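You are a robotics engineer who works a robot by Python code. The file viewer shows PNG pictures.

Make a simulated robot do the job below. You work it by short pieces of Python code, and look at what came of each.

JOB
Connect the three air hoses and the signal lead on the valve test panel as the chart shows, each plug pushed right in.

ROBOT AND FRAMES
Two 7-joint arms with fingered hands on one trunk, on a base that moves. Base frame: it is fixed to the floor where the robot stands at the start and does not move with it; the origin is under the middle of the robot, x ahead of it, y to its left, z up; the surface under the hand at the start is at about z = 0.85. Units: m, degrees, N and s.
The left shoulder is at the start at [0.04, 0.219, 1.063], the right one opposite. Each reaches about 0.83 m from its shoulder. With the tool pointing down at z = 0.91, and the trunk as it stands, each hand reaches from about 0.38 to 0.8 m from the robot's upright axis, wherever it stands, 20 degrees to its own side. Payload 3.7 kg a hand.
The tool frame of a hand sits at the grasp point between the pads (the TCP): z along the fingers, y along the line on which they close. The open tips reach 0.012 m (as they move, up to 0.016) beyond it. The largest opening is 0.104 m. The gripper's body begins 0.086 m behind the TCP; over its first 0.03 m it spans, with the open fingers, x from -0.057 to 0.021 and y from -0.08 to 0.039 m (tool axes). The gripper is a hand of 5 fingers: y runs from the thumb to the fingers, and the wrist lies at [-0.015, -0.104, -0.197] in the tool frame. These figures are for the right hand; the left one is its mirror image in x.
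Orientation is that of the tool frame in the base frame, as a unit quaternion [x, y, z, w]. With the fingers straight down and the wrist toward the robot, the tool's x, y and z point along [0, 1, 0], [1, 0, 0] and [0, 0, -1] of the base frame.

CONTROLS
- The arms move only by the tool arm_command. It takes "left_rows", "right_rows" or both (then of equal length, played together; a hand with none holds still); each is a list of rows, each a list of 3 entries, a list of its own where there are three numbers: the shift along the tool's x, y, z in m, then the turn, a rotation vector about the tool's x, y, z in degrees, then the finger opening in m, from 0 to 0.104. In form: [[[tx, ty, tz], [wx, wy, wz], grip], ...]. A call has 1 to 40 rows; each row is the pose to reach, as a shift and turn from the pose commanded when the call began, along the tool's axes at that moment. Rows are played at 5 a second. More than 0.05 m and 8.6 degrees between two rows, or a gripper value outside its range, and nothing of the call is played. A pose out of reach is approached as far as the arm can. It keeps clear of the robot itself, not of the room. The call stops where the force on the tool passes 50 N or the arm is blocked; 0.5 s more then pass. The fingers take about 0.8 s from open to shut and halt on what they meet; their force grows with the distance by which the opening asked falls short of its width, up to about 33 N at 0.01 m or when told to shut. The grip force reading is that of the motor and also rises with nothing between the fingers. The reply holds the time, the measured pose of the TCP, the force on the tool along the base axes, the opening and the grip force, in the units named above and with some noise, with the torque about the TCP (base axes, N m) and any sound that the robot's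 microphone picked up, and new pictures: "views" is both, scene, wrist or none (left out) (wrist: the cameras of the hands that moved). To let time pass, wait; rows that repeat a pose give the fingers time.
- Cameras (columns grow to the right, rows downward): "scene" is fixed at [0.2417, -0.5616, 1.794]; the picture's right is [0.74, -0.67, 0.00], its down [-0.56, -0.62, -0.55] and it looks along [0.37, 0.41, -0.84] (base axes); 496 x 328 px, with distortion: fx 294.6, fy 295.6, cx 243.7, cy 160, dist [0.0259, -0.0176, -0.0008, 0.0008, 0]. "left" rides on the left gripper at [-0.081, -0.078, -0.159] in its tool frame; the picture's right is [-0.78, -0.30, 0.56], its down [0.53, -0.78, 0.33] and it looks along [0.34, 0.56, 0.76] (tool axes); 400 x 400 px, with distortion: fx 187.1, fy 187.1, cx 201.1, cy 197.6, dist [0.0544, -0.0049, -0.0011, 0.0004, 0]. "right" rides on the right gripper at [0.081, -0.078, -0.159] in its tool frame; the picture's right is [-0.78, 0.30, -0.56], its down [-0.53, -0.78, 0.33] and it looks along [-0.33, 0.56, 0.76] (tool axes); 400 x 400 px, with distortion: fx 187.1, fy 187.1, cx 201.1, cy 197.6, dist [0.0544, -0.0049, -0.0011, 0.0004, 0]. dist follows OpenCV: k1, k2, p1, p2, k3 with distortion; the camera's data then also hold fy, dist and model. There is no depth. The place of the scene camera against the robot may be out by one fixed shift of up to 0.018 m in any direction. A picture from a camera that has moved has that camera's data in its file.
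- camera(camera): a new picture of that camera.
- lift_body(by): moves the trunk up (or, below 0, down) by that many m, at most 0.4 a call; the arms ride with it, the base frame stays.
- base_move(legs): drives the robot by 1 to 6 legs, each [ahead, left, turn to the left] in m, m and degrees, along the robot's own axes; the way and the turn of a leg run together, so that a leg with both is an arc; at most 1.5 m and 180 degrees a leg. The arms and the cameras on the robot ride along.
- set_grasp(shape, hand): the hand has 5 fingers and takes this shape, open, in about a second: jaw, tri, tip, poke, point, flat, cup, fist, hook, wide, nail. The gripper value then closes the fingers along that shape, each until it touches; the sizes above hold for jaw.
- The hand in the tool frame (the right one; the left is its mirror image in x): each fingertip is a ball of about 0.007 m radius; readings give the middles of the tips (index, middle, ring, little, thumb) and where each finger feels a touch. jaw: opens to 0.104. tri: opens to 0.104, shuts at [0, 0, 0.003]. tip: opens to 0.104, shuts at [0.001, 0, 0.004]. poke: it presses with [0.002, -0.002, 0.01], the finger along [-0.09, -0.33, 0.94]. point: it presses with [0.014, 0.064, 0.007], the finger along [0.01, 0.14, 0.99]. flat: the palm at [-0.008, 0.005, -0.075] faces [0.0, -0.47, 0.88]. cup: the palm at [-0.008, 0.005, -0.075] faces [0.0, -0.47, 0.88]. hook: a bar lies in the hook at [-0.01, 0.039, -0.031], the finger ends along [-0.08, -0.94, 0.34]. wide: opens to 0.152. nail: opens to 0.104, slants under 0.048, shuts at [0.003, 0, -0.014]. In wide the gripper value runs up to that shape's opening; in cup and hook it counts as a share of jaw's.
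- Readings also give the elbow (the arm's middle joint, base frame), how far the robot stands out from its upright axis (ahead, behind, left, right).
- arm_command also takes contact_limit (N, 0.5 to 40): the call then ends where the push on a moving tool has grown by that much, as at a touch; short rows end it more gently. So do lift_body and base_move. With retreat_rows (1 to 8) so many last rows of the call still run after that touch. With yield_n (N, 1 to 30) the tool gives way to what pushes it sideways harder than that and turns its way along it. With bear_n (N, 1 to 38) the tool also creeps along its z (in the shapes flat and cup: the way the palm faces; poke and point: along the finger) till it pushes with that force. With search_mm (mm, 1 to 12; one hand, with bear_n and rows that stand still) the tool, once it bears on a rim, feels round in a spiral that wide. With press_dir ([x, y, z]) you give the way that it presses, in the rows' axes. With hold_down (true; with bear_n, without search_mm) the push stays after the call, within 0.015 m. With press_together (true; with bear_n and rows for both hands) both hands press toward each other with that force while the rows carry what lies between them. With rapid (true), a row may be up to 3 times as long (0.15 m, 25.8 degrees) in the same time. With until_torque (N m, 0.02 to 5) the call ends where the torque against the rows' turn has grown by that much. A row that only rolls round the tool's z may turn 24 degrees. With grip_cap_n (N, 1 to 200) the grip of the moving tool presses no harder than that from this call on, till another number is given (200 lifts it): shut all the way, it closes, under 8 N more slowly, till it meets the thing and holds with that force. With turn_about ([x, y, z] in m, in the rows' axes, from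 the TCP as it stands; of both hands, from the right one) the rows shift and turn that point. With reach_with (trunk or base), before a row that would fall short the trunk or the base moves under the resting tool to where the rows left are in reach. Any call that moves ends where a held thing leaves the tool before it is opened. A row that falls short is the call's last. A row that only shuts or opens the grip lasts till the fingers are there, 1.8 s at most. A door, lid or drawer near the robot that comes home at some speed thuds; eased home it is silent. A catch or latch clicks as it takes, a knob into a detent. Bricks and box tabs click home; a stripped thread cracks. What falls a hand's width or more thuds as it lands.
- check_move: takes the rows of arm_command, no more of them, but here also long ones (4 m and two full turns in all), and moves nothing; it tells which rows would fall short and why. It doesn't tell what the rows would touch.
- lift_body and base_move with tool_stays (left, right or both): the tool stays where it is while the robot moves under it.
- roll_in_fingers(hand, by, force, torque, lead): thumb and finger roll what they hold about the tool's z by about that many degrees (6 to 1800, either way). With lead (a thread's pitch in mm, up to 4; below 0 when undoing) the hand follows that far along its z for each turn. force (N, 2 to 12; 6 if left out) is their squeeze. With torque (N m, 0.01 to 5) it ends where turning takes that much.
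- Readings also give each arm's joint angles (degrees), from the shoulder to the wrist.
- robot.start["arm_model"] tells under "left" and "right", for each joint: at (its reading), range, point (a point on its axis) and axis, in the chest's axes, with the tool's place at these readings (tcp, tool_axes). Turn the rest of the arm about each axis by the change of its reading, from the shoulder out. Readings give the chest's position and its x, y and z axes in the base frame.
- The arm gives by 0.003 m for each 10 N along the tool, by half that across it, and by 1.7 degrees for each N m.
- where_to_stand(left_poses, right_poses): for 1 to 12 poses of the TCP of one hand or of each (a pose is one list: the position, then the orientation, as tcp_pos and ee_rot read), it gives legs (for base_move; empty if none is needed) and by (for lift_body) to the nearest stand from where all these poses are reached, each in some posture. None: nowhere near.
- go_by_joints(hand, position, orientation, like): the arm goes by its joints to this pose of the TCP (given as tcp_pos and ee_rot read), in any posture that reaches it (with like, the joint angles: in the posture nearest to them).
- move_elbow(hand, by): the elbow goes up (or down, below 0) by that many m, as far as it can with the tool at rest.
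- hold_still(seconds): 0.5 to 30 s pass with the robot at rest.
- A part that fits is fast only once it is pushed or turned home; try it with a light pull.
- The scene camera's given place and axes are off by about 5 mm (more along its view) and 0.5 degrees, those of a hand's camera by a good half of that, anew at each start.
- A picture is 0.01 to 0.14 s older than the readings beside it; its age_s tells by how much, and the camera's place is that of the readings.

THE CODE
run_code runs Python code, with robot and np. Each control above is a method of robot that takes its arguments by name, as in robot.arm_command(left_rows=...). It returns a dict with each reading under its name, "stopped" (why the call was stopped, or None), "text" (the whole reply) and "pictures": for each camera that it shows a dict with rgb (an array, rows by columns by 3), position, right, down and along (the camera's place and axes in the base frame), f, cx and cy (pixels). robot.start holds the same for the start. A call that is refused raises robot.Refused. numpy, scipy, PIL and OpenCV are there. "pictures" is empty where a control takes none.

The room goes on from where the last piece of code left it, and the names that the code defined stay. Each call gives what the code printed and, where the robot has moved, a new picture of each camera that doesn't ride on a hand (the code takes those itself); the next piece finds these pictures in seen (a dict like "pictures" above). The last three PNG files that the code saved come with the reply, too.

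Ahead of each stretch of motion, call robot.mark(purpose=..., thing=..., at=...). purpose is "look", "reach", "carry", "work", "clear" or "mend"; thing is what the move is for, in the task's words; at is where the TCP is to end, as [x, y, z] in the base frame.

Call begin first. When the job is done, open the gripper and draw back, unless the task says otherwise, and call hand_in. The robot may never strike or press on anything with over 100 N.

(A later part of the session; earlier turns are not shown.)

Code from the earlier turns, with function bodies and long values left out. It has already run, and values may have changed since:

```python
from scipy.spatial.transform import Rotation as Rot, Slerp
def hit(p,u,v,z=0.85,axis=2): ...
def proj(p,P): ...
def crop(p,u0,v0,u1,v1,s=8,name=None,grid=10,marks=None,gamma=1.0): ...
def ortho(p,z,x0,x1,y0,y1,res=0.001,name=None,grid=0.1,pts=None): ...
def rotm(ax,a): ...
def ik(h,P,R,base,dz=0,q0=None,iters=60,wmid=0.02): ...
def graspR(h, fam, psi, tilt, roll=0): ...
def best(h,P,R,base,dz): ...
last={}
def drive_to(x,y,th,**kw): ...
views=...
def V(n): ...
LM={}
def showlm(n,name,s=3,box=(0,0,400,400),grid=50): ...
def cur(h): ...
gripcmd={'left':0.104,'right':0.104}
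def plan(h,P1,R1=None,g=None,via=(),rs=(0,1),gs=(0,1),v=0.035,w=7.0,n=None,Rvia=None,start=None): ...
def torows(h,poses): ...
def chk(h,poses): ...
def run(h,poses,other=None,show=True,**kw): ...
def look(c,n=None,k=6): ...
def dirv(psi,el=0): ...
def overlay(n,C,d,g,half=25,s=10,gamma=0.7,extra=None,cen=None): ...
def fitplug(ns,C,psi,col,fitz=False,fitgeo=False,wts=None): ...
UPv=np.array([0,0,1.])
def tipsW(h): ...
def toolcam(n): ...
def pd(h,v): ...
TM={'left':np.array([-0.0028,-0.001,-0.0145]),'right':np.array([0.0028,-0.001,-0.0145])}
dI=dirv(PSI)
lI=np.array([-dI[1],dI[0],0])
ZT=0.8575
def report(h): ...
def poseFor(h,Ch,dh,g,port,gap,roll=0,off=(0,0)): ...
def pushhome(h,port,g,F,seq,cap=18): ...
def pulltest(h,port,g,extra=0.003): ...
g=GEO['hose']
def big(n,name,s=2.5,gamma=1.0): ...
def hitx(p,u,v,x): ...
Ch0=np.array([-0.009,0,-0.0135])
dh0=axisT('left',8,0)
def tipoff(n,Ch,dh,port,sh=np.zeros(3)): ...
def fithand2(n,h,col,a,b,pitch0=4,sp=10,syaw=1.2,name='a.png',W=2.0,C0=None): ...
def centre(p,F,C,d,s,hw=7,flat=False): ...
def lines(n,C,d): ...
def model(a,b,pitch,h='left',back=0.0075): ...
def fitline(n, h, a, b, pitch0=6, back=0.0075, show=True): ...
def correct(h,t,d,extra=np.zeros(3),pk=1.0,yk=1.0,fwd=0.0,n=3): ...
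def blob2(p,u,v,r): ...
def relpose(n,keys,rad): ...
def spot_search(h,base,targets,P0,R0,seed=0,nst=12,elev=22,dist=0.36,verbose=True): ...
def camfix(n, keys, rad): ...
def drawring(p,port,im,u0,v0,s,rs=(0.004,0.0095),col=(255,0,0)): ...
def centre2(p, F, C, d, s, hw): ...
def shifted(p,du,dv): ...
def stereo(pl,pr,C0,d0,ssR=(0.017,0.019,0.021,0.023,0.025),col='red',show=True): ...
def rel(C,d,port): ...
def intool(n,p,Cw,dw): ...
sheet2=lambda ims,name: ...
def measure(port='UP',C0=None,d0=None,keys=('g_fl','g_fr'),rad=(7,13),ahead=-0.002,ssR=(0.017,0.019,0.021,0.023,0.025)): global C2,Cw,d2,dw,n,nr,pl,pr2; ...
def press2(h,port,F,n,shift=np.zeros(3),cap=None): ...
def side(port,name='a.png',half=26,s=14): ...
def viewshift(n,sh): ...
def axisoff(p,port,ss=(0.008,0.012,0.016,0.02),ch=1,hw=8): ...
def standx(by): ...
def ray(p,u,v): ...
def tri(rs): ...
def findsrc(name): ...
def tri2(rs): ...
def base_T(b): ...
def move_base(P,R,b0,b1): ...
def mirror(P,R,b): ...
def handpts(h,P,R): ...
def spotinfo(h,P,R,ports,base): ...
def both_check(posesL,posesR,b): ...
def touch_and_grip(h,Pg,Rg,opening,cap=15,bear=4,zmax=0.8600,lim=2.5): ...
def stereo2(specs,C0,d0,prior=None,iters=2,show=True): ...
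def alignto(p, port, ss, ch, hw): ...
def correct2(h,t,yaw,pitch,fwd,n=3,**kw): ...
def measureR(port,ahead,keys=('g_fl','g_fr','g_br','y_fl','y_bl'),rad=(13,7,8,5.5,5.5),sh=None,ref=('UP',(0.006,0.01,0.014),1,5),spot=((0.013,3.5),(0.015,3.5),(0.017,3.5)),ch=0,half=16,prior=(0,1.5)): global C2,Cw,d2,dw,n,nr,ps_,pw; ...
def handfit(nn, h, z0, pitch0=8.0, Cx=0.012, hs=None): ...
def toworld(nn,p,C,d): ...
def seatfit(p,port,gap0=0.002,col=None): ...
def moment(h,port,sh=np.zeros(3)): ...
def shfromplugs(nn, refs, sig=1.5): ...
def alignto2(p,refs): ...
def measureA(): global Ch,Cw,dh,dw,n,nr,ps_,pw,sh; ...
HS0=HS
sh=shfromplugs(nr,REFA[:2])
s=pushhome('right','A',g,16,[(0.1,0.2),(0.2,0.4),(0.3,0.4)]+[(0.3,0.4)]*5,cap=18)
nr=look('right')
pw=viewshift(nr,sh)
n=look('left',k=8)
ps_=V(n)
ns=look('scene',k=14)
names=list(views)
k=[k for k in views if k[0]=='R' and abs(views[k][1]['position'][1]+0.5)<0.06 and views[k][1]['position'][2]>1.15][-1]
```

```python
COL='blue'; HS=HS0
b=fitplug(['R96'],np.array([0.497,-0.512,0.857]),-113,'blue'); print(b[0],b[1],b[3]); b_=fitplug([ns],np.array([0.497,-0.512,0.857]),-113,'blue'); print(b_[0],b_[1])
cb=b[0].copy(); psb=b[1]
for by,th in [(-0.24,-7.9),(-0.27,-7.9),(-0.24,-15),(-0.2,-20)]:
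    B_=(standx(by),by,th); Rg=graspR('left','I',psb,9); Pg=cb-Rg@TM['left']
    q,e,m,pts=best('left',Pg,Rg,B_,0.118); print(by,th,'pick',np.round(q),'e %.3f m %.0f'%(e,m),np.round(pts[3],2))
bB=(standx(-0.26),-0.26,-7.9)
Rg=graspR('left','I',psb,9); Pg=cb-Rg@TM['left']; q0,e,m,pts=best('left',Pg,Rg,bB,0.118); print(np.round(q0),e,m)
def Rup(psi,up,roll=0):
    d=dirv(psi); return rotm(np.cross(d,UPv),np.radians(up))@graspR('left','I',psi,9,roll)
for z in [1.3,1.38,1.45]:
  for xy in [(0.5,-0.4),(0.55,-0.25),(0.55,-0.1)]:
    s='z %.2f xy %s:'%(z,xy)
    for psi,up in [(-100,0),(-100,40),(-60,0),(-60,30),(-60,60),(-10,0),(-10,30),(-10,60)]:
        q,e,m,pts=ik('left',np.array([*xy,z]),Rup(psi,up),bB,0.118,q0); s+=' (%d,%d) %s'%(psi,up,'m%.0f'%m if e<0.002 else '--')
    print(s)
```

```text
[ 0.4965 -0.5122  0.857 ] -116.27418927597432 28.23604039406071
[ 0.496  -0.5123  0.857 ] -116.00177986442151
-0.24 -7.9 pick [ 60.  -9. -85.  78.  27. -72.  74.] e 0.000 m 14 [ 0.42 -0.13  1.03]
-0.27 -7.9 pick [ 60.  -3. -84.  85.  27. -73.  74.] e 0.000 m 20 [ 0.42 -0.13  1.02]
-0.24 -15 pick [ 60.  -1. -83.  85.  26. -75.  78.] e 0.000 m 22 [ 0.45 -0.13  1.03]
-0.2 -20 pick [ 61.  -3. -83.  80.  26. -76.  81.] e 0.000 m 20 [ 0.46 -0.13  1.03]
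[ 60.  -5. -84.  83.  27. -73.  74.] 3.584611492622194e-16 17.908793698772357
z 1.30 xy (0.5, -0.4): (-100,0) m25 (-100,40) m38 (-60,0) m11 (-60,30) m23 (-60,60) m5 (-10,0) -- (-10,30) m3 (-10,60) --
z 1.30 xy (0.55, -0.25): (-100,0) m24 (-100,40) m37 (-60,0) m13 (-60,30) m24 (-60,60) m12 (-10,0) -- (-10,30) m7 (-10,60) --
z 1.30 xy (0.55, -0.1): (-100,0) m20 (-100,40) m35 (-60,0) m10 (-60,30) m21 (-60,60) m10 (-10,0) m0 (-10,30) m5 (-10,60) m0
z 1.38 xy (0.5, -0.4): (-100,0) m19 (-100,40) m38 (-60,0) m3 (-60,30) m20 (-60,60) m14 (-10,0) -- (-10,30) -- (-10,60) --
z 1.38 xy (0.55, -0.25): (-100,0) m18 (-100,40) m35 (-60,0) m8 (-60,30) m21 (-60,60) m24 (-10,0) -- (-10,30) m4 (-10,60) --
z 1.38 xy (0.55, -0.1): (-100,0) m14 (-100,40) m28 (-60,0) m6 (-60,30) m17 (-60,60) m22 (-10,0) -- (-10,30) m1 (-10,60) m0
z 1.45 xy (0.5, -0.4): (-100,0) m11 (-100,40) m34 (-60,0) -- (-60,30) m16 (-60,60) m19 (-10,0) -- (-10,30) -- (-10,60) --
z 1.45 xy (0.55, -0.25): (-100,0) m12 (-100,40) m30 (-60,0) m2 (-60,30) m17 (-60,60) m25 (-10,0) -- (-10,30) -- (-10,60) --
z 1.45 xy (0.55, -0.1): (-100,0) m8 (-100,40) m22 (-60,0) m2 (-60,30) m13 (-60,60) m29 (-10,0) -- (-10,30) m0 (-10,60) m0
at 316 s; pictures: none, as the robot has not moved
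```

```python
b0=tuple(last['robot x, y, heading'])
Pl,Rl=cur('left'); PsR,RsR=mirror(Pl,Rl,b0); PsR=PsR-lI*0.085
spotinfo('right',*move_base(PsR,RsR,b0,(standx(0.06),0.06,-7.9)),['P','OUT'],(standx(0.06),0.06,-7.9))
RgB=graspR('left','I',psb,9); PgB=np.array([cb[0],cb[1],ZT])-0.0065*dirv(psb)-RgB@TM['left']
PiL,RiL=move_base(PgB+lI*0.10+UPv*0.13,RgB,bB,b0); print(PiL)
P,R=cur('right'); P1=P+dI*0.0015; gripcmd['right']=0.0165
sl=Slerp([0,1],Rot.from_matrix([R,RsR]))
for yw,pt in [(-14,8),(-25,8),(-14,20),(0,0)]:
    Rv=rotm(UPv,np.radians(yw))@rotm(lI,np.radians(pt))@sl(0.7).as_matrix()
    posesR=[(P1,R,0.0165)]+plan('right',PsR,RsR,0.03,via=[P+UPv*0.09-dI*0.02,P+UPv*0.2-dI*0.08-lI*0.05],v=0.032,w=7.5,rs=(0.15,1),gs=(0.2,0.6),start=(P1,R),Rvia=[Rv])
    posesL=plan('left',PiL,RiL,0.025,via=[Pl-dI*0.2+UPv*0.02,PiL+lI*0.2+UPv*0.05],v=0.032,w=7,n=len(posesR))
    try: ok,o=both_check(posesL,posesR,b0)
    except Exception as e: print(e); continue
    if ok: break
print(np.round(np.array([p_[0]-P for p_ in posesR[:6]])*1e3))
```

```text
P px 80 86 d 0.54 el 15 az 11
OUT px 92 68 d 0.71 el 11 az 8
TCP [ 0.776 -0.305  1.05 ] cam [ 0.6   -0.389  1.036] max fwd 0.083 min z over panel 1.017 min z 1.006
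q [ 80.  46. -85.  46.  -5.  59.  44.] e 0.000 m 44 elbow [ 0.34 -0.4   1.14] wrist [ 0.63 -0.47  1.1 ]
[0.5806 0.0865 0.9727]
28 left hand would fall short: row 20, 21, 22, 23, 24, 25, 26, 27, 28 (row 20: joint 5, 7 at its end (1 is at the shoulder); short by 0.017 m and 4.0 degrees; another posture of the arm reaches the last pose; with reach_with the robot looks for a place from which the rows are in reach)
gap 0.10; L low over panel 1.018, fwd 0.075; R low 0.916, fwd 0.081
28 left hand would fall short: row 20, 21, 22, 23, 24, 25, 26, 27, 28 (row 20: joint 5, 7 at its end (1 is at the shoulder); short by 0.017 m and 4.0 degrees; another posture of the arm reaches the last pose; with reach_with the robot looks for a place from which the rows are in reach)
gap 0.09; L low over panel 1.018, fwd 0.075; R low 0.916, fwd 0.081
28 left hand would fall short: row 20, 21, 22, 23, 24, 25, 26, 27, 28 (row 20: joint 5, 7 at its end (1 is at the shoulder); short by 0.017 m and 4.0 degrees; another posture of the arm reaches the last pose; with reach_with the robot looks for a place from which the rows are in reach)
gap 0.11; L low over panel 1.018, fwd 0.075; R low 0.916, fwd 0.081
27 left hand would fall short: row 19, 20, 21, 22, 23, 24, 25, 26, 27 (row 19: joint 5, 7 at its end (1 is at the shoulder); short by 0.011 m and 2.0 degrees; another posture of the arm reaches the last pose; with reach_with the robot looks for a place from which the rows are in reach)
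gap 0.10; L low over panel 1.018, fwd 0.074; R low 0.916, fwd 0.081
[[  1.  -0.   0.]
 [ -1.  -0.  11.]
 [ -8.  -1.  34.]
 [-14.  -4.  55.]
 [-19.  -6.  68.]
 [-22.  -9.  80.]]
at 316 s; pictures: scene
```

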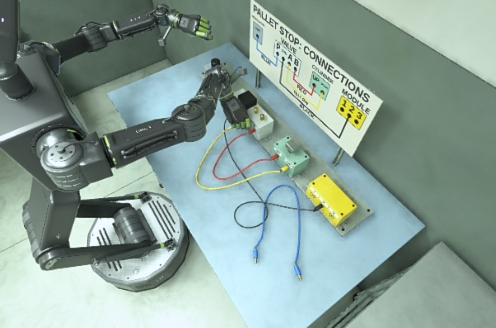

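```python
Rv=rotm(UPv,np.radians(-14))@rotm(lI,np.radians(8))@sl(0.7).as_matrix()
posesR=[(P1,R,0.0165)]+plan('right',PsR,RsR,0.03,via=[P+UPv*0.09-dI*0.02,P+UPv*0.2-dI*0.08-lI*0.05],v=0.032,w=7.5,rs=(0.15,1),gs=(0.2,0.6),start=(P1,R),Rvia=[Rv])
print(robot.check_move(right_rows=torows('right',posesR))['text'].split('\n')[0])
slL=Slerp([0,1],Rot.from_matrix([Rl,RiL])); print(np.degrees(Rot.from_matrix(RiL@Rl.T).magnitude()))
good=[]
for rs in [(0,1),(0,0.7)]:
  for ax,ang in [(None,0)]+[(a_,s_) for a_ in ['up','left','fwd'] for s_ in (-30,-15,15,30)]:
    Rv=slL(0.45).as_matrix()
    if ax: Rv=rotm({'up':UPv,'left':lI,'fwd':dI}[ax],np.radians(ang))@Rv
    ps=plan('left',PiL,RiL,0.025,via=[Pl-dI*0.2+UPv*0.02,PiL+lI*0.2+UPv*0.05],v=0.032,w=7,n=len(posesR),Rvia=[Rv],rs=rs)
    try: t=robot.check_move(left_rows=torows('left',ps))['text'].split('\n')[0]
    except Exception as e: t=str(e)
    print(rs,ax,ang,t[:60]); good.append((rs,ax,ang,ps,t))
```

```text
every row is in reach
86.40459468790675
(0, 1) None 0 left hand would fall short: row 20, 21, 22, 23, 24, 25, 26, 
(0, 1) up -30 left hand would fall short: row 22, 23, 24, 25, 26, 27, 28 (
(0, 1) up -15 left hand would fall short: row 21, 22, 23, 24, 25, 26, 27, 
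(0, 1) up 15 every row is in reach
(0, 1) up 30 every row is in reach
(0, 1) left -30 every row is in reach
(0, 1) left -15 every row is in reach
(0, 1) left 15 left hand would fall short: row 21, 22, 23, 24, 25, 26, 27, 
(0, 1) left 30 left hand would fall short: row 20, 21, 22, 23, 24, 25, 26, 
(0, 1) fwd -30 every row is in reach
(0, 1) fwd -15 every row is in reach
(0, 1) fwd 15 left hand would fall short: row 20, 21, 22, 23, 24, 25, 26, 
(0, 1) fwd 30 left hand would fall short: row 20, 21, 22, 23, 24, 25, 26, 
(0, 0.7) None 0 left hand would fall short: row 18, 19, 20, 21, 22, 23, 24, 
(0, 0.7) up -30 left hand would fall short: row 15, 16, 17, 18, 19, 20, 21, 
(0, 0.7) up -15 left hand would fall short: row 17, 18, 19, 20, 21, 22, 23, 
(0, 0.7) up 15 every row is in reach
(0, 0.7) up 30 every row is in reach
(0, 0.7) left -30 every row is in reach
(0, 0.7) left -15 every row is in reach
(0, 0.7) left 15 left hand would fall short: row 17, 18, 19, 20, 21, 22, 23, 
(0, 0.7) left 30 left hand would fall short: row 16, 17, 18, 19, 20, 21, 22, 
(0, 0.7) fwd -30 every row is in reach
(0, 0.7) fwd -15 every row is in reach
(0, 0.7) fwd 15 left hand would fall short: row 17, 18, 19, 20, 21, 22, 23, 
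(0, 0.7) fwd 30 left hand would fall short: row 17, 18, 19, 20, 21, 22, 23,
at 316 s; pictures: scene
```

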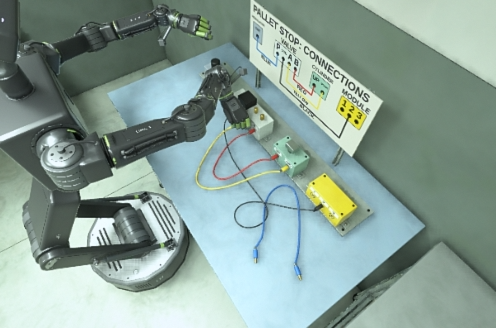

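```python
Rv=rotm(UPv,np.radians(12))@rotm(lI,np.radians(-10))@rotm(dI,np.radians(-8))@slL(0.45).as_matrix()
posesL=plan('left',PiL,RiL,0.025,via=[Pl-dI*0.2+UPv*0.02,PiL+lI*0.2+UPv*0.05],v=0.032,w=7,n=len(posesR),Rvia=[Rv])
ok,o=both_check(posesL,posesR,b0)
if ok and o[0]>0.07 and o[1]>1.0:
    robot.mark(purpose='clear',thing='yellow hose plug in A; left hand turns toward the blue hose',at=[float(x) for x in PsR])
    r=run('right',posesR,other=posesL)
    n=look('left'); showlm(n,'a.png'); vA=n
    if not r['stopped']:
        robot.mark(purpose='reach',thing='blue hose, plug for regulator OUT',at=[float(x) for x in PgB])
        r=drive_to(*bB); print(last['robot x, y, heading'])
        n=look('left'); big(n,'b.png',2); b=fitplug([n],cb,psb,'blue'); print(b[0],b[1],b[3])
        ns=look('scene',k=8); big(ns,'c.png',3)
```

```text
28 every row is in reach
gap 0.10; L low over panel 1.017, fwd 0.074; R low 0.916, fwd 0.081
t 323.7 stopped: None
  left [0.5795, 0.0864, 0.9735] F [0.5, -1.1, -0.6] T [0.02, 0.01, 0.01] w 0.0255 gf 0.1 q [107.0, 11.8, -111.3, 110.4, 59.1, -56.9, 98.0]
  right [0.7915, -0.1314, 1.049] F [0.4, -0.8, -0.5] T [0.0, 0.02, -0.02] w 0.0287 gf 0.0 q [60.9, 43.8, -44.3, 53.1, -39.8, 59.9, 58.2]
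  >> left joints allow a turn about the tool's z of: [40.0, -120.0]
  >> right joints allow a turn about the tool's z of: [280.0, -220.0]
  err [-5.6 -0.2 -1. ] [ 0.2 -0.1 -0.2] elbow [0.354, -0.2302, 1.0871]
t 327.6 stopped: None
  left [0.5143, -0.4006, 0.9725] F [-0.2, 0.7, 0.0] T [0.01, 0.02, -0.02] w 0.0255 gf 0.0 q [107.0, 11.8, -111.3, 110.5, 59.0, -57.0, 98.0]
  right [0.7279, -0.6175, 1.0483] F [0.8, -0.2, 0.0] T [0.01, -0.01, -0.02] w 0.0287 gf 0.0 q [60.9, 43.8, -44.3, 53.2, -39.8, 59.9, 58.2]
[0.0969, -0.2534, -7.7]
[ 0.4947 -0.5125  0.857 ] -116.85928624646941 31.45678294345118
at 328 s; pictures: scene, a.png, b.png, c.png
```

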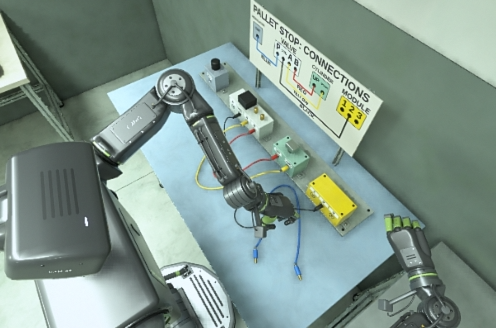

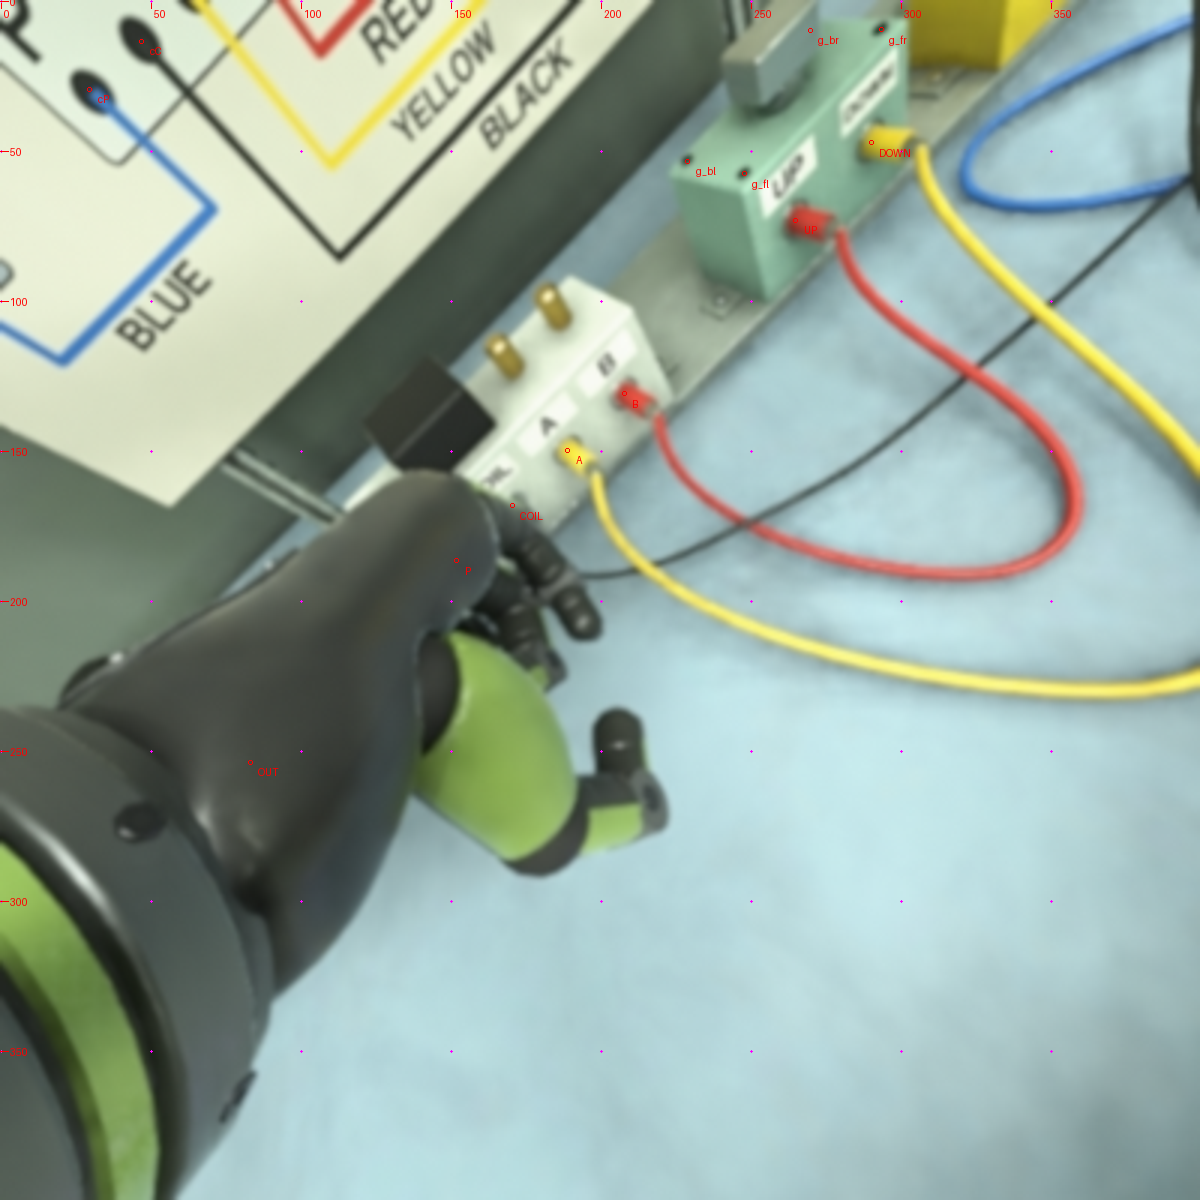

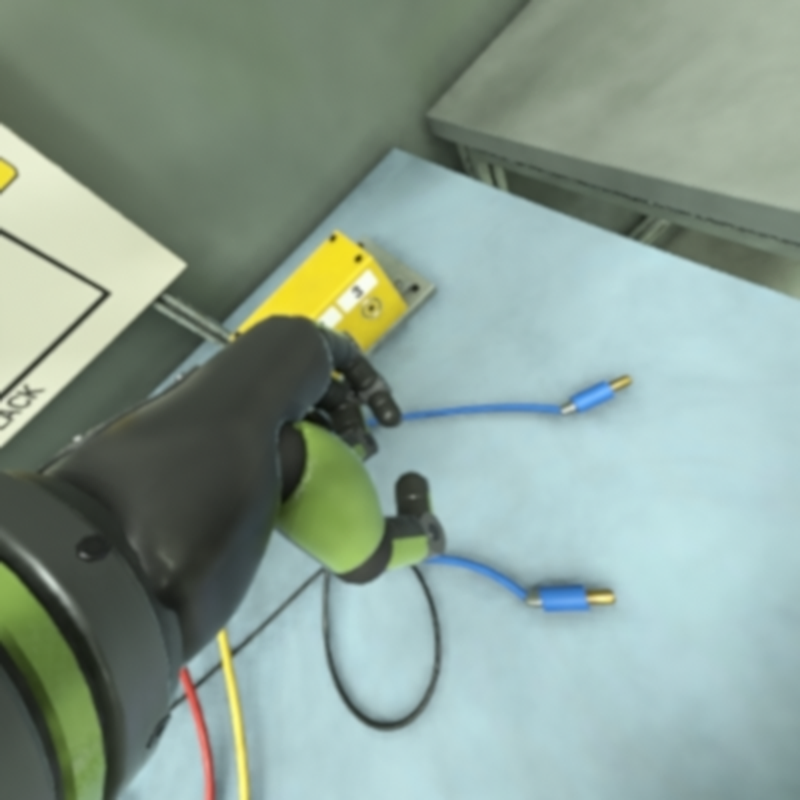

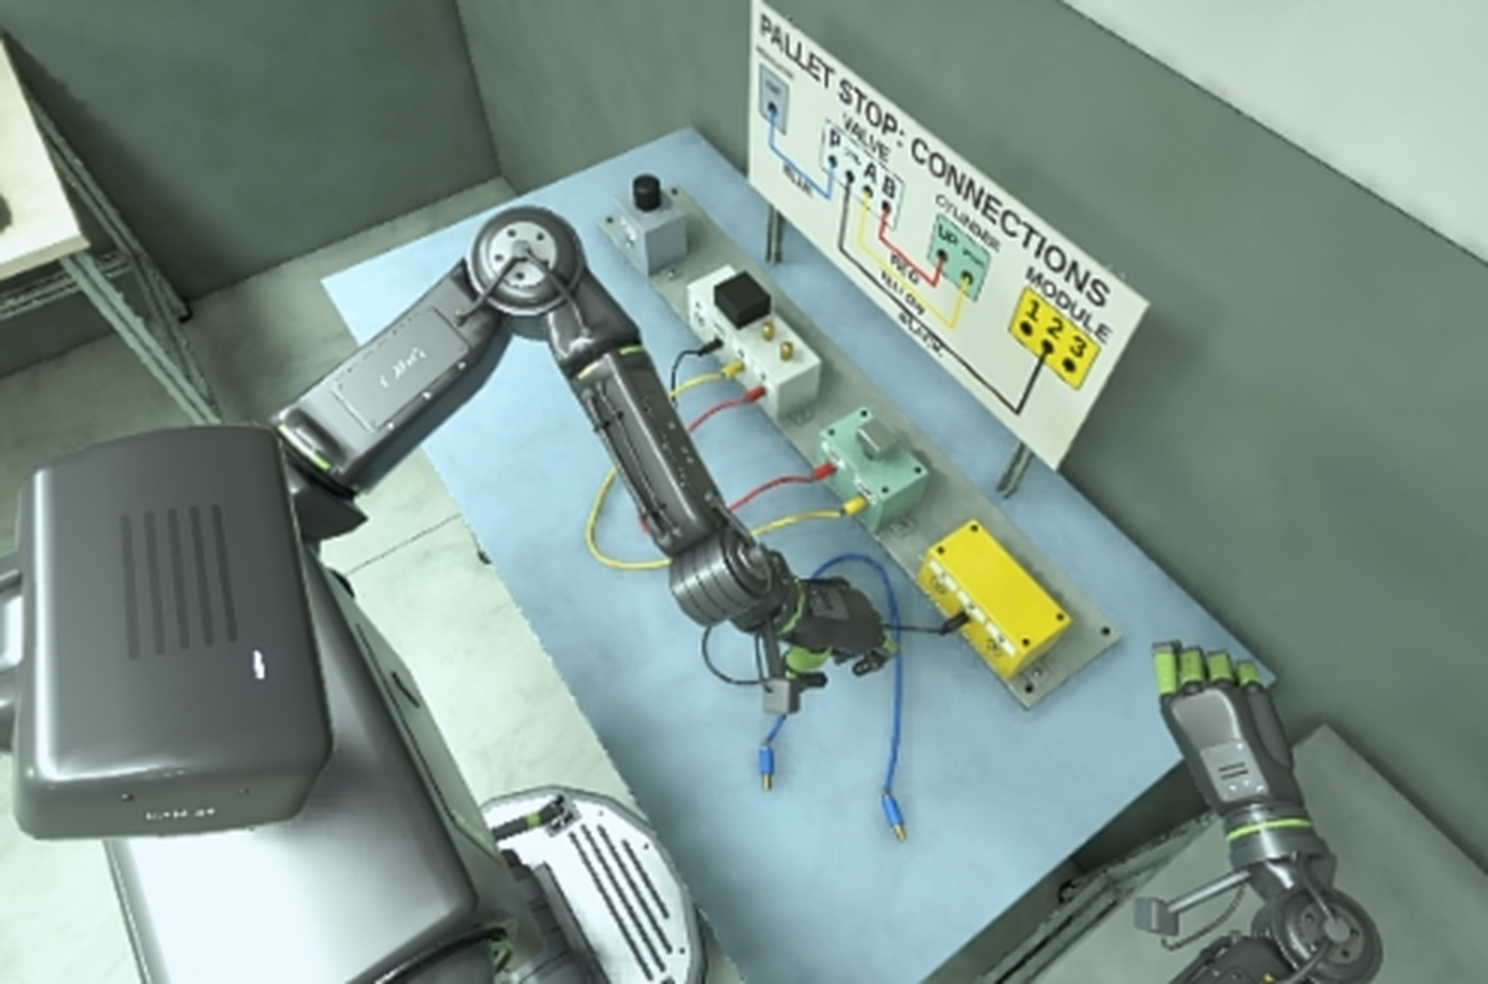

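```python
c=(b[0]+cb)/2; psi=-116.5
Rg=graspR('left','I',psi,9); Pg=np.array([c[0],c[1],ZT])-0.0068*dirv(psi)-Rg@TM['left']
P,R=cur('left'); Pa=Pg+[0,0,0.018]
poses=plan('left',Pa,Rg,0.025,via=[Pa+[0,0,0.06]],v=0.03)
r=chk('left',poses+[(Pg-UPv*0.004,Rg,0.025)])
if 'every row' in r['text']:
    run('left',poses,show=False); report('left')
    n=look('left'); b=fitplug([n],c,psi,'blue'); P,R=cur('left'); print(b[0],b[1],b[3],'in tool',R.T@(b[0]-P),tipsW('left'))
    overlay(n,b[0],dirv(b[1]),g,half=50,s=8,extra=tipsW('left')).save('a.png')
```

```text
9 rows: every row is in reach
left fingertips at the last pose, as now bent (base frame): [[0.519, -0.514, 0.853], [0.504, -0.489, 0.885], [0.509, -0.472, 0.891], [0.512, -0.46, 0.896], [0.482, -0.495, 0.855]]
left tcp [0.5001, -0.505, 0.8623] F [ 0.3 -0.2  0.6] w 0.0255 gf 0.1 touch None tips [-0.0018, 0.0205, -0.0129] [-0.0028, -0.0212, -0.0151] q [79.5, -5.1, -103.8, 87.0, 41.5, -63.9, 92.1] stop None []
[ 0.4974 -0.5123  0.857 ] -116.16039342002355 33.0728199113928 in tool [-0.0069  0.0009  0.0064] [array([ 0.5185, -0.514 ,  0.8754]), array([ 0.4809, -0.4959,  0.8776])]
at 330 s; pictures: scene, a.png
```

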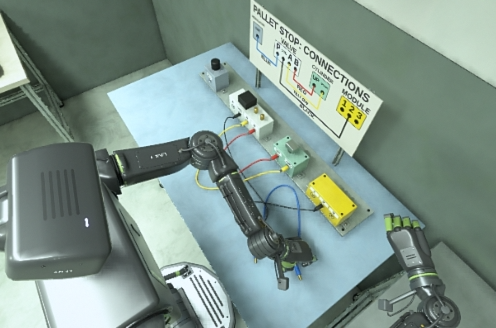

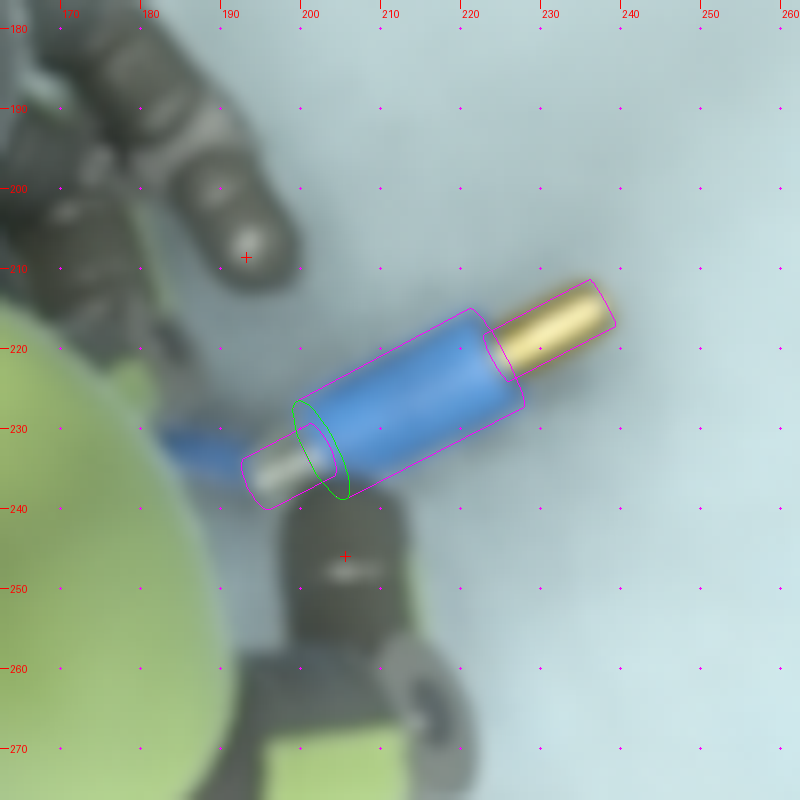

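```python
c=b[0].copy(); psi=-116.3
Rg=graspR('left','I',psi,9); Pg=np.array([c[0],c[1],ZT])-0.0065*dirv(psi)-Rg@TM['left']
ok=touch_and_grip('left',Pg,Rg,0.025,lim=3.5); print(ok); report('left')
if ok:
    robot.mark(purpose='carry',thing='blue hose, plug for regulator OUT (lifting the hose out from under the signal lead)',at=[float(x) for x in poseFor('left',Ch0,dh0,g,'OUT',0.0)[0]])
    P,R=cur('left')
    r=run('left',[(P+[0,0,z],R,0.0) for z in [0.004,0.011,0.02,0.031]],show=False); report('left')
n=look('left'); Ch,dh=handfit(n,'left',-0.0113,Cx=0.0105); overlay(toolcam(n),Ch,dh,g,half=32,s=11,gamma=0.6).save('a.png'); vB0=n
```

```text
stopped tips [array([ 0.52  , -0.5149,  0.8564]), array([ 0.4823, -0.4968,  0.8582])] touch [[-0.0004, 0.0194, -0.0063], None, None, None, [0.0017, -0.0227, -0.008]] F [-0.   0.2  0.3]
shut w 0.0084 gf 15.2 touch [[-0.0038, 0.0062, -0.0133], None, None, None, [-0.0018, -0.0075, -0.0154]] tips [-0.0051, 0.01, -0.0142] [-0.0012, -0.0131, -0.0159]
True
left tcp [0.5013, -0.5073, 0.8422] F [ 0.2 -0.4  5.6] w 0.0084 gf 15.2 touch [[-0.0038, 0.0062, -0.0133], None, None, None, [-0.0018, -0.0075, -0.0154]] tips [-0.0051, 0.01, -0.0142] [-0.0012, -0.0131, -0.0159] q [66.1, -4.1, -92.8, 84.2, 31.5, -68.8, 82.0] stop None []
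left tcp [0.5019, -0.505, 0.8698] F [0.2 0.3 0.1] w 0.0075 gf 6.7 touch [[-0.0035, 0.0062, -0.0129], None, None, None, [-0.0031, -0.008, -0.0145]] tips [-0.0039, 0.0112, -0.0135] [-0.0028, -0.0133, -0.0143] q [68.3, -3.5, -90.3, 87.3, 34.0, -72.3, 81.1] stop None []
handfit n 8 C [-0.0105 -0.0012 -0.0113] yaw 0.2 res [ 0.05 -0.01 -0.05 -0.04 -0.05 -0.02  0.01  0.1 ]
at 336 s; pictures: scene, a.png
```

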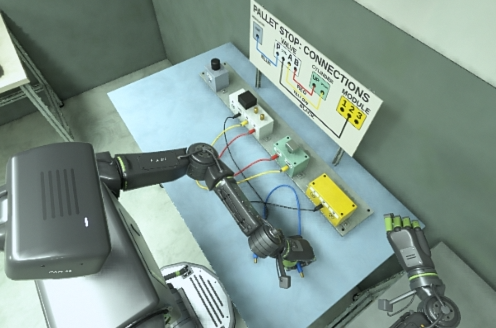

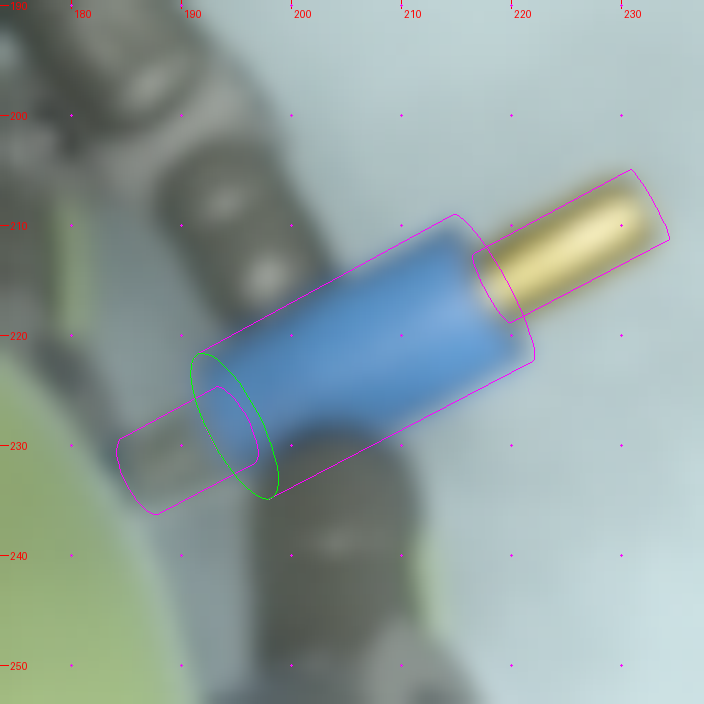

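```python
P,R=cur('left')
P1=np.array([0.485,-0.515,1.17]); R1=Rup(-112,30)
poses=plan('left',P1,R1,0.0,via=[P+UPv*0.1+dirv(-116)*0.03],v=0.02,w=3,rs=(0.05,1))
r=chk('left',poses)
if 'every row' in r['text']:
    r=run('left',poses,show=False,grip_cap_n=16); report('left')
    n=look('left'); C2,d2=handfit(n,'left',-0.0113,Cx=0.0105); overlay(toolcam(n),Ch,dh,g,half=32,s=11,gamma=0.6).save('a.png'); big(n,'b.png',2)
    ns=look('scene',k=8); crop(V(ns),190,130,400,310,6,'c.png',grid=50,gamma=0.9)
```

```text
18 rows: every row is in reach
left fingertips at the last pose, as now bent (base frame): [[0.497, -0.516, 1.184], [0.5, -0.476, 1.211], [0.504, -0.459, 1.207], [0.508, -0.448, 1.202], [0.476, -0.505, 1.185]]
left tcp [0.4854, -0.5171, 1.1725] F [-0.2  0.3 -1. ] w 0.0085 gf 7.2 touch [[-0.004, 0.0059, -0.013], None, None, None, [-0.0033, -0.0076, -0.0142]] tips [-0.0041, 0.0099, -0.0138] [-0.0028, -0.0133, -0.0143] q [89.5, 3.3, -65.2, 99.0, 60.3, -74.3, 92.7] stop None []
handfit n 2 C [-0.0105 -0.0004 -0.0113] yaw 4.8 res [-0.06  0.06]
at 340 s; pictures: scene, a.png, b.png, c.png
```

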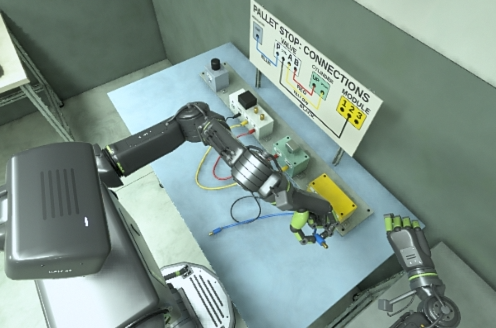

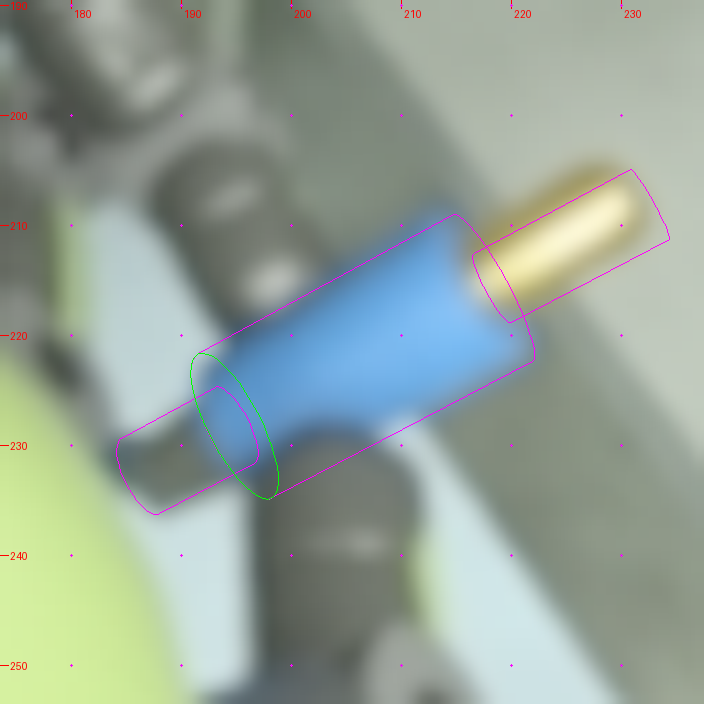

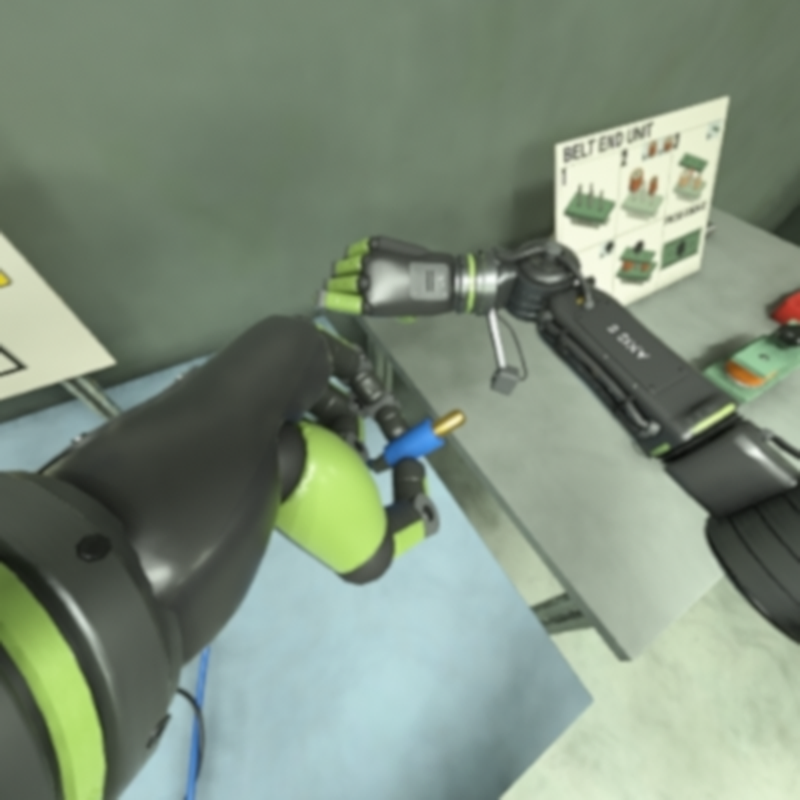

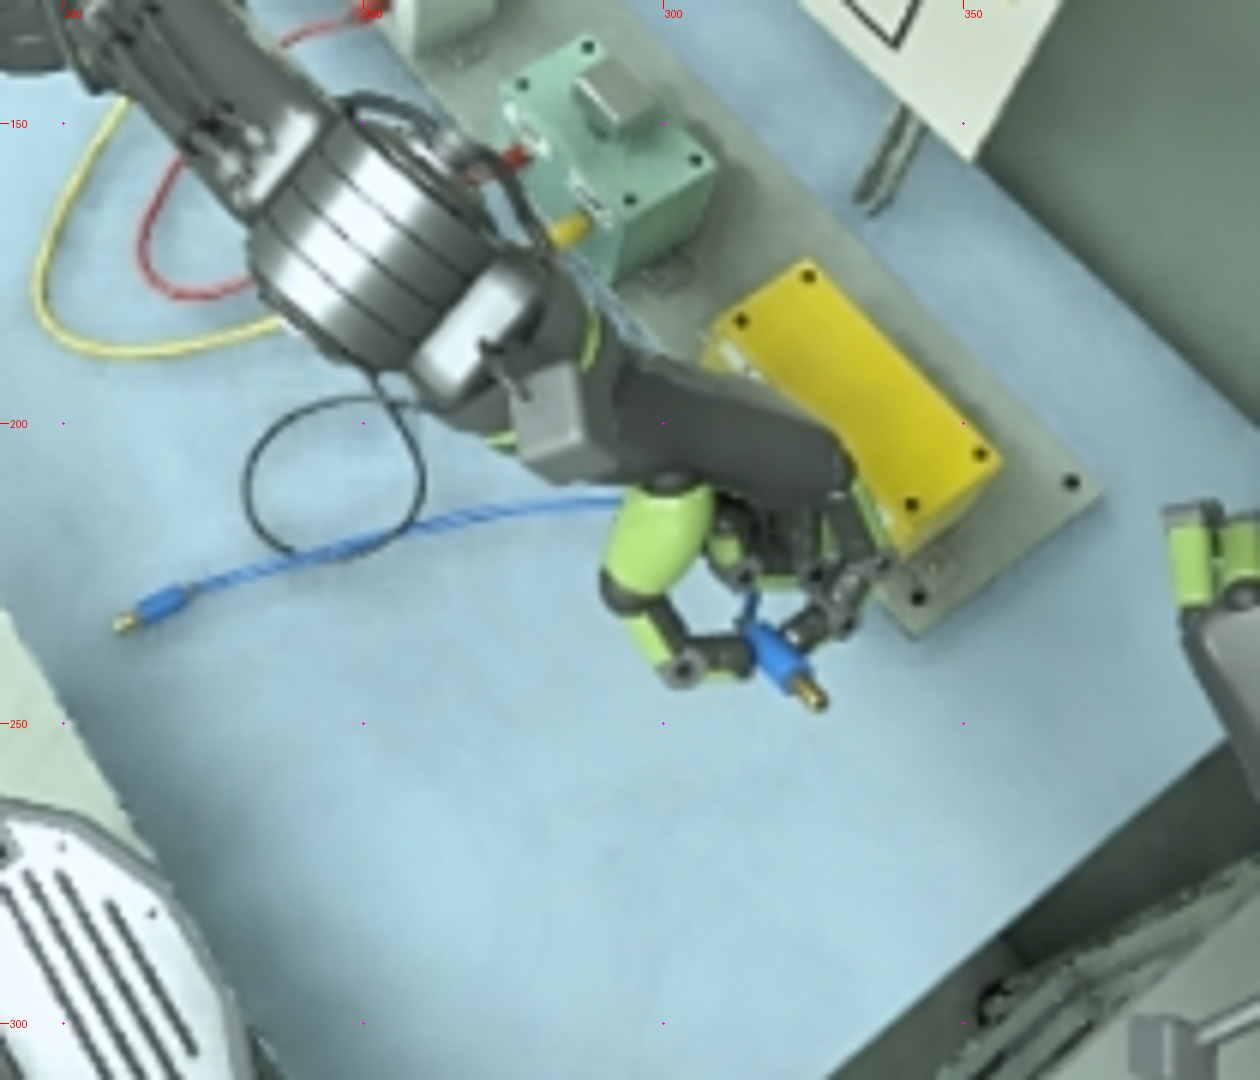

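```python
P,R=cur('left')
P1=np.array([0.53,-0.36,1.39]); R1=Rup(-92,48)
poses=plan('left',P1,R1,0.0,via=[P+UPv*0.14+[0.0,0.01,0]],v=0.022,w=3.5)
r=chk('left',poses+[(P1+UPv*0.04,R1,0.0),(P1+UPv*0.08,R1,0.0)])
if 'every row' in r['text']:
    r=run('left',poses,show=False,grip_cap_n=15,bear_n=2,press_dir=pd('left',UPv)); report('left')
    n=look('left'); overlay(toolcam(n),Ch,dh,g,half=32,s=11,gamma=0.6).save('a.png')
    nr=look('right'); big(nr,'b.png',2)
    ns=look('scene',k=8); big(ns,'c.png',3)
```

```text
17 rows: every row is in reach
left fingertips at the last pose, as now bent (base frame): [[0.541, -0.349, 1.479], [0.531, -0.305, 1.492], [0.529, -0.29, 1.483], [0.528, -0.28, 1.475], [0.518, -0.347, 1.479]]
left tcp [0.5308, -0.357, 1.4004] F [ 0.2 -0.9 -1. ] w 0.0086 gf 7.4 touch [[-0.0041, 0.0063, -0.013], None, None, None, [-0.0028, -0.0081, -0.0137]] tips [-0.0041, 0.0099, -0.0138] [-0.0028, -0.0133, -0.0152] q [102.8, 19.1, -40.4, 99.5, 70.8, -89.6, 103.1] stop None []
at 343 s; pictures: scene, a.png, b.png, c.png
```

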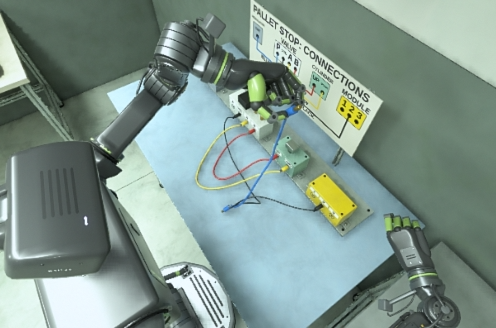

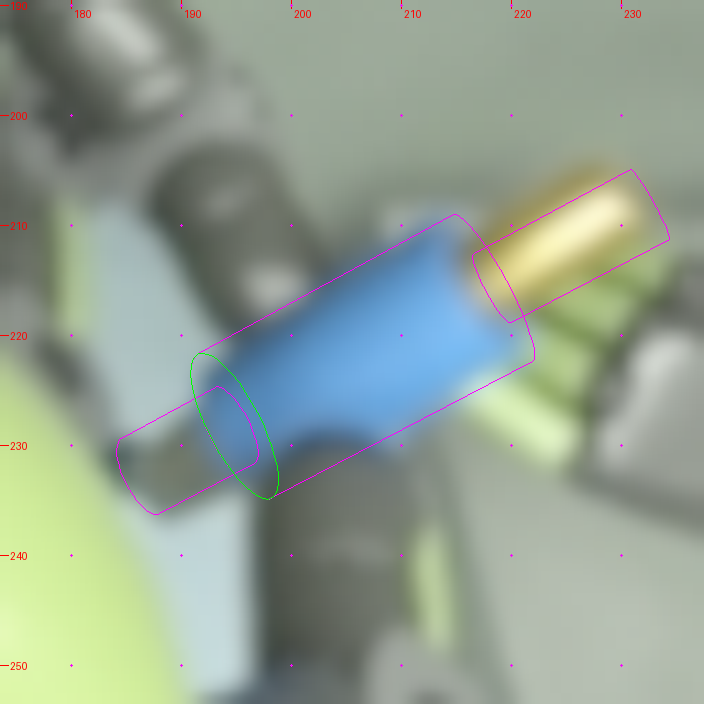

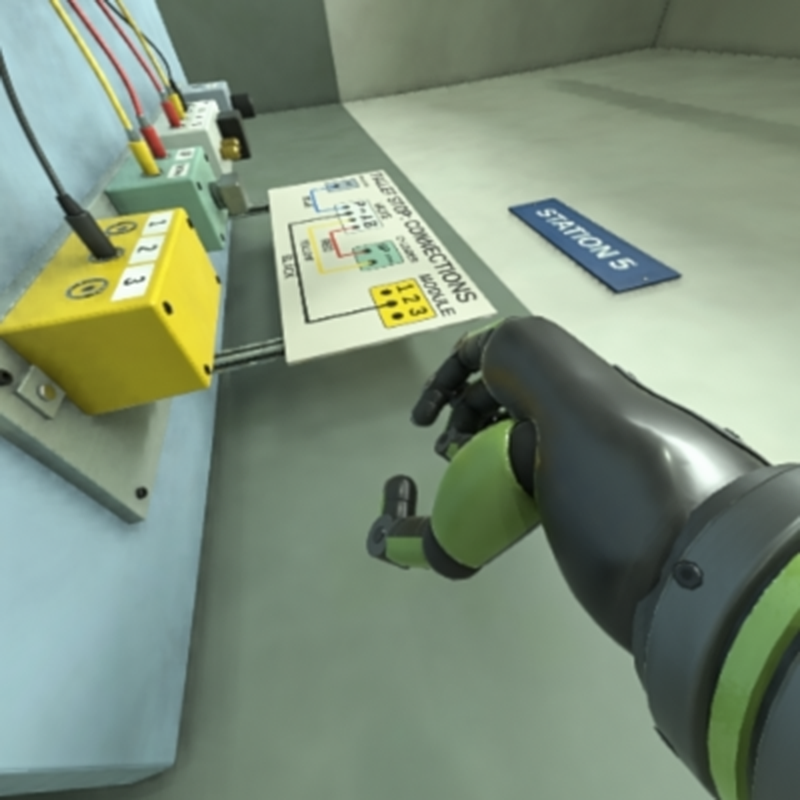

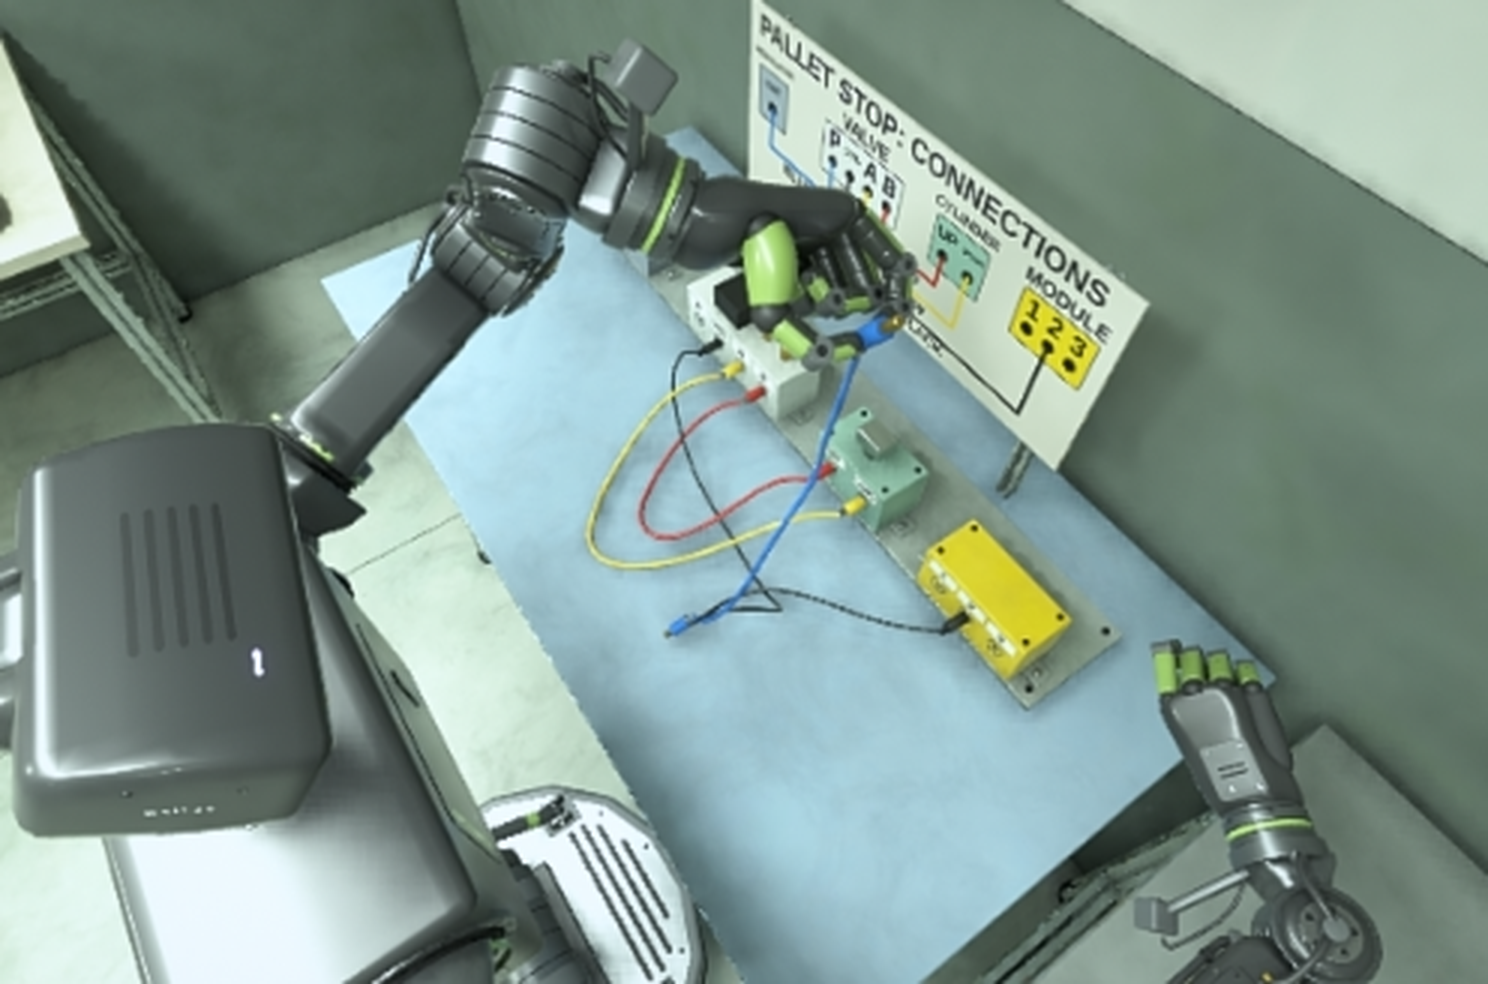

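```python
ns=look('scene',k=16); crop(V(ns),210,178,290,228,16,'a.png',grid=10,gamma=0.8); big(n,'b.png',2.5)
print(hit(V(ns),222.5,211.5,0.857),hit(V(ns),222.5,211.5,0.9),hit(V(ns),260,203,0.853),proj(V(n),np.array([[0.45,-0.27,0.87]])))
```

```text
[ 0.4503 -0.2128  0.857 ] [ 0.4402 -0.2288  0.9   ] [ 0.5686 -0.2749  0.853 ] [[103.7892 374.5492]]
at 343 s; pictures: a.png, b.png
```

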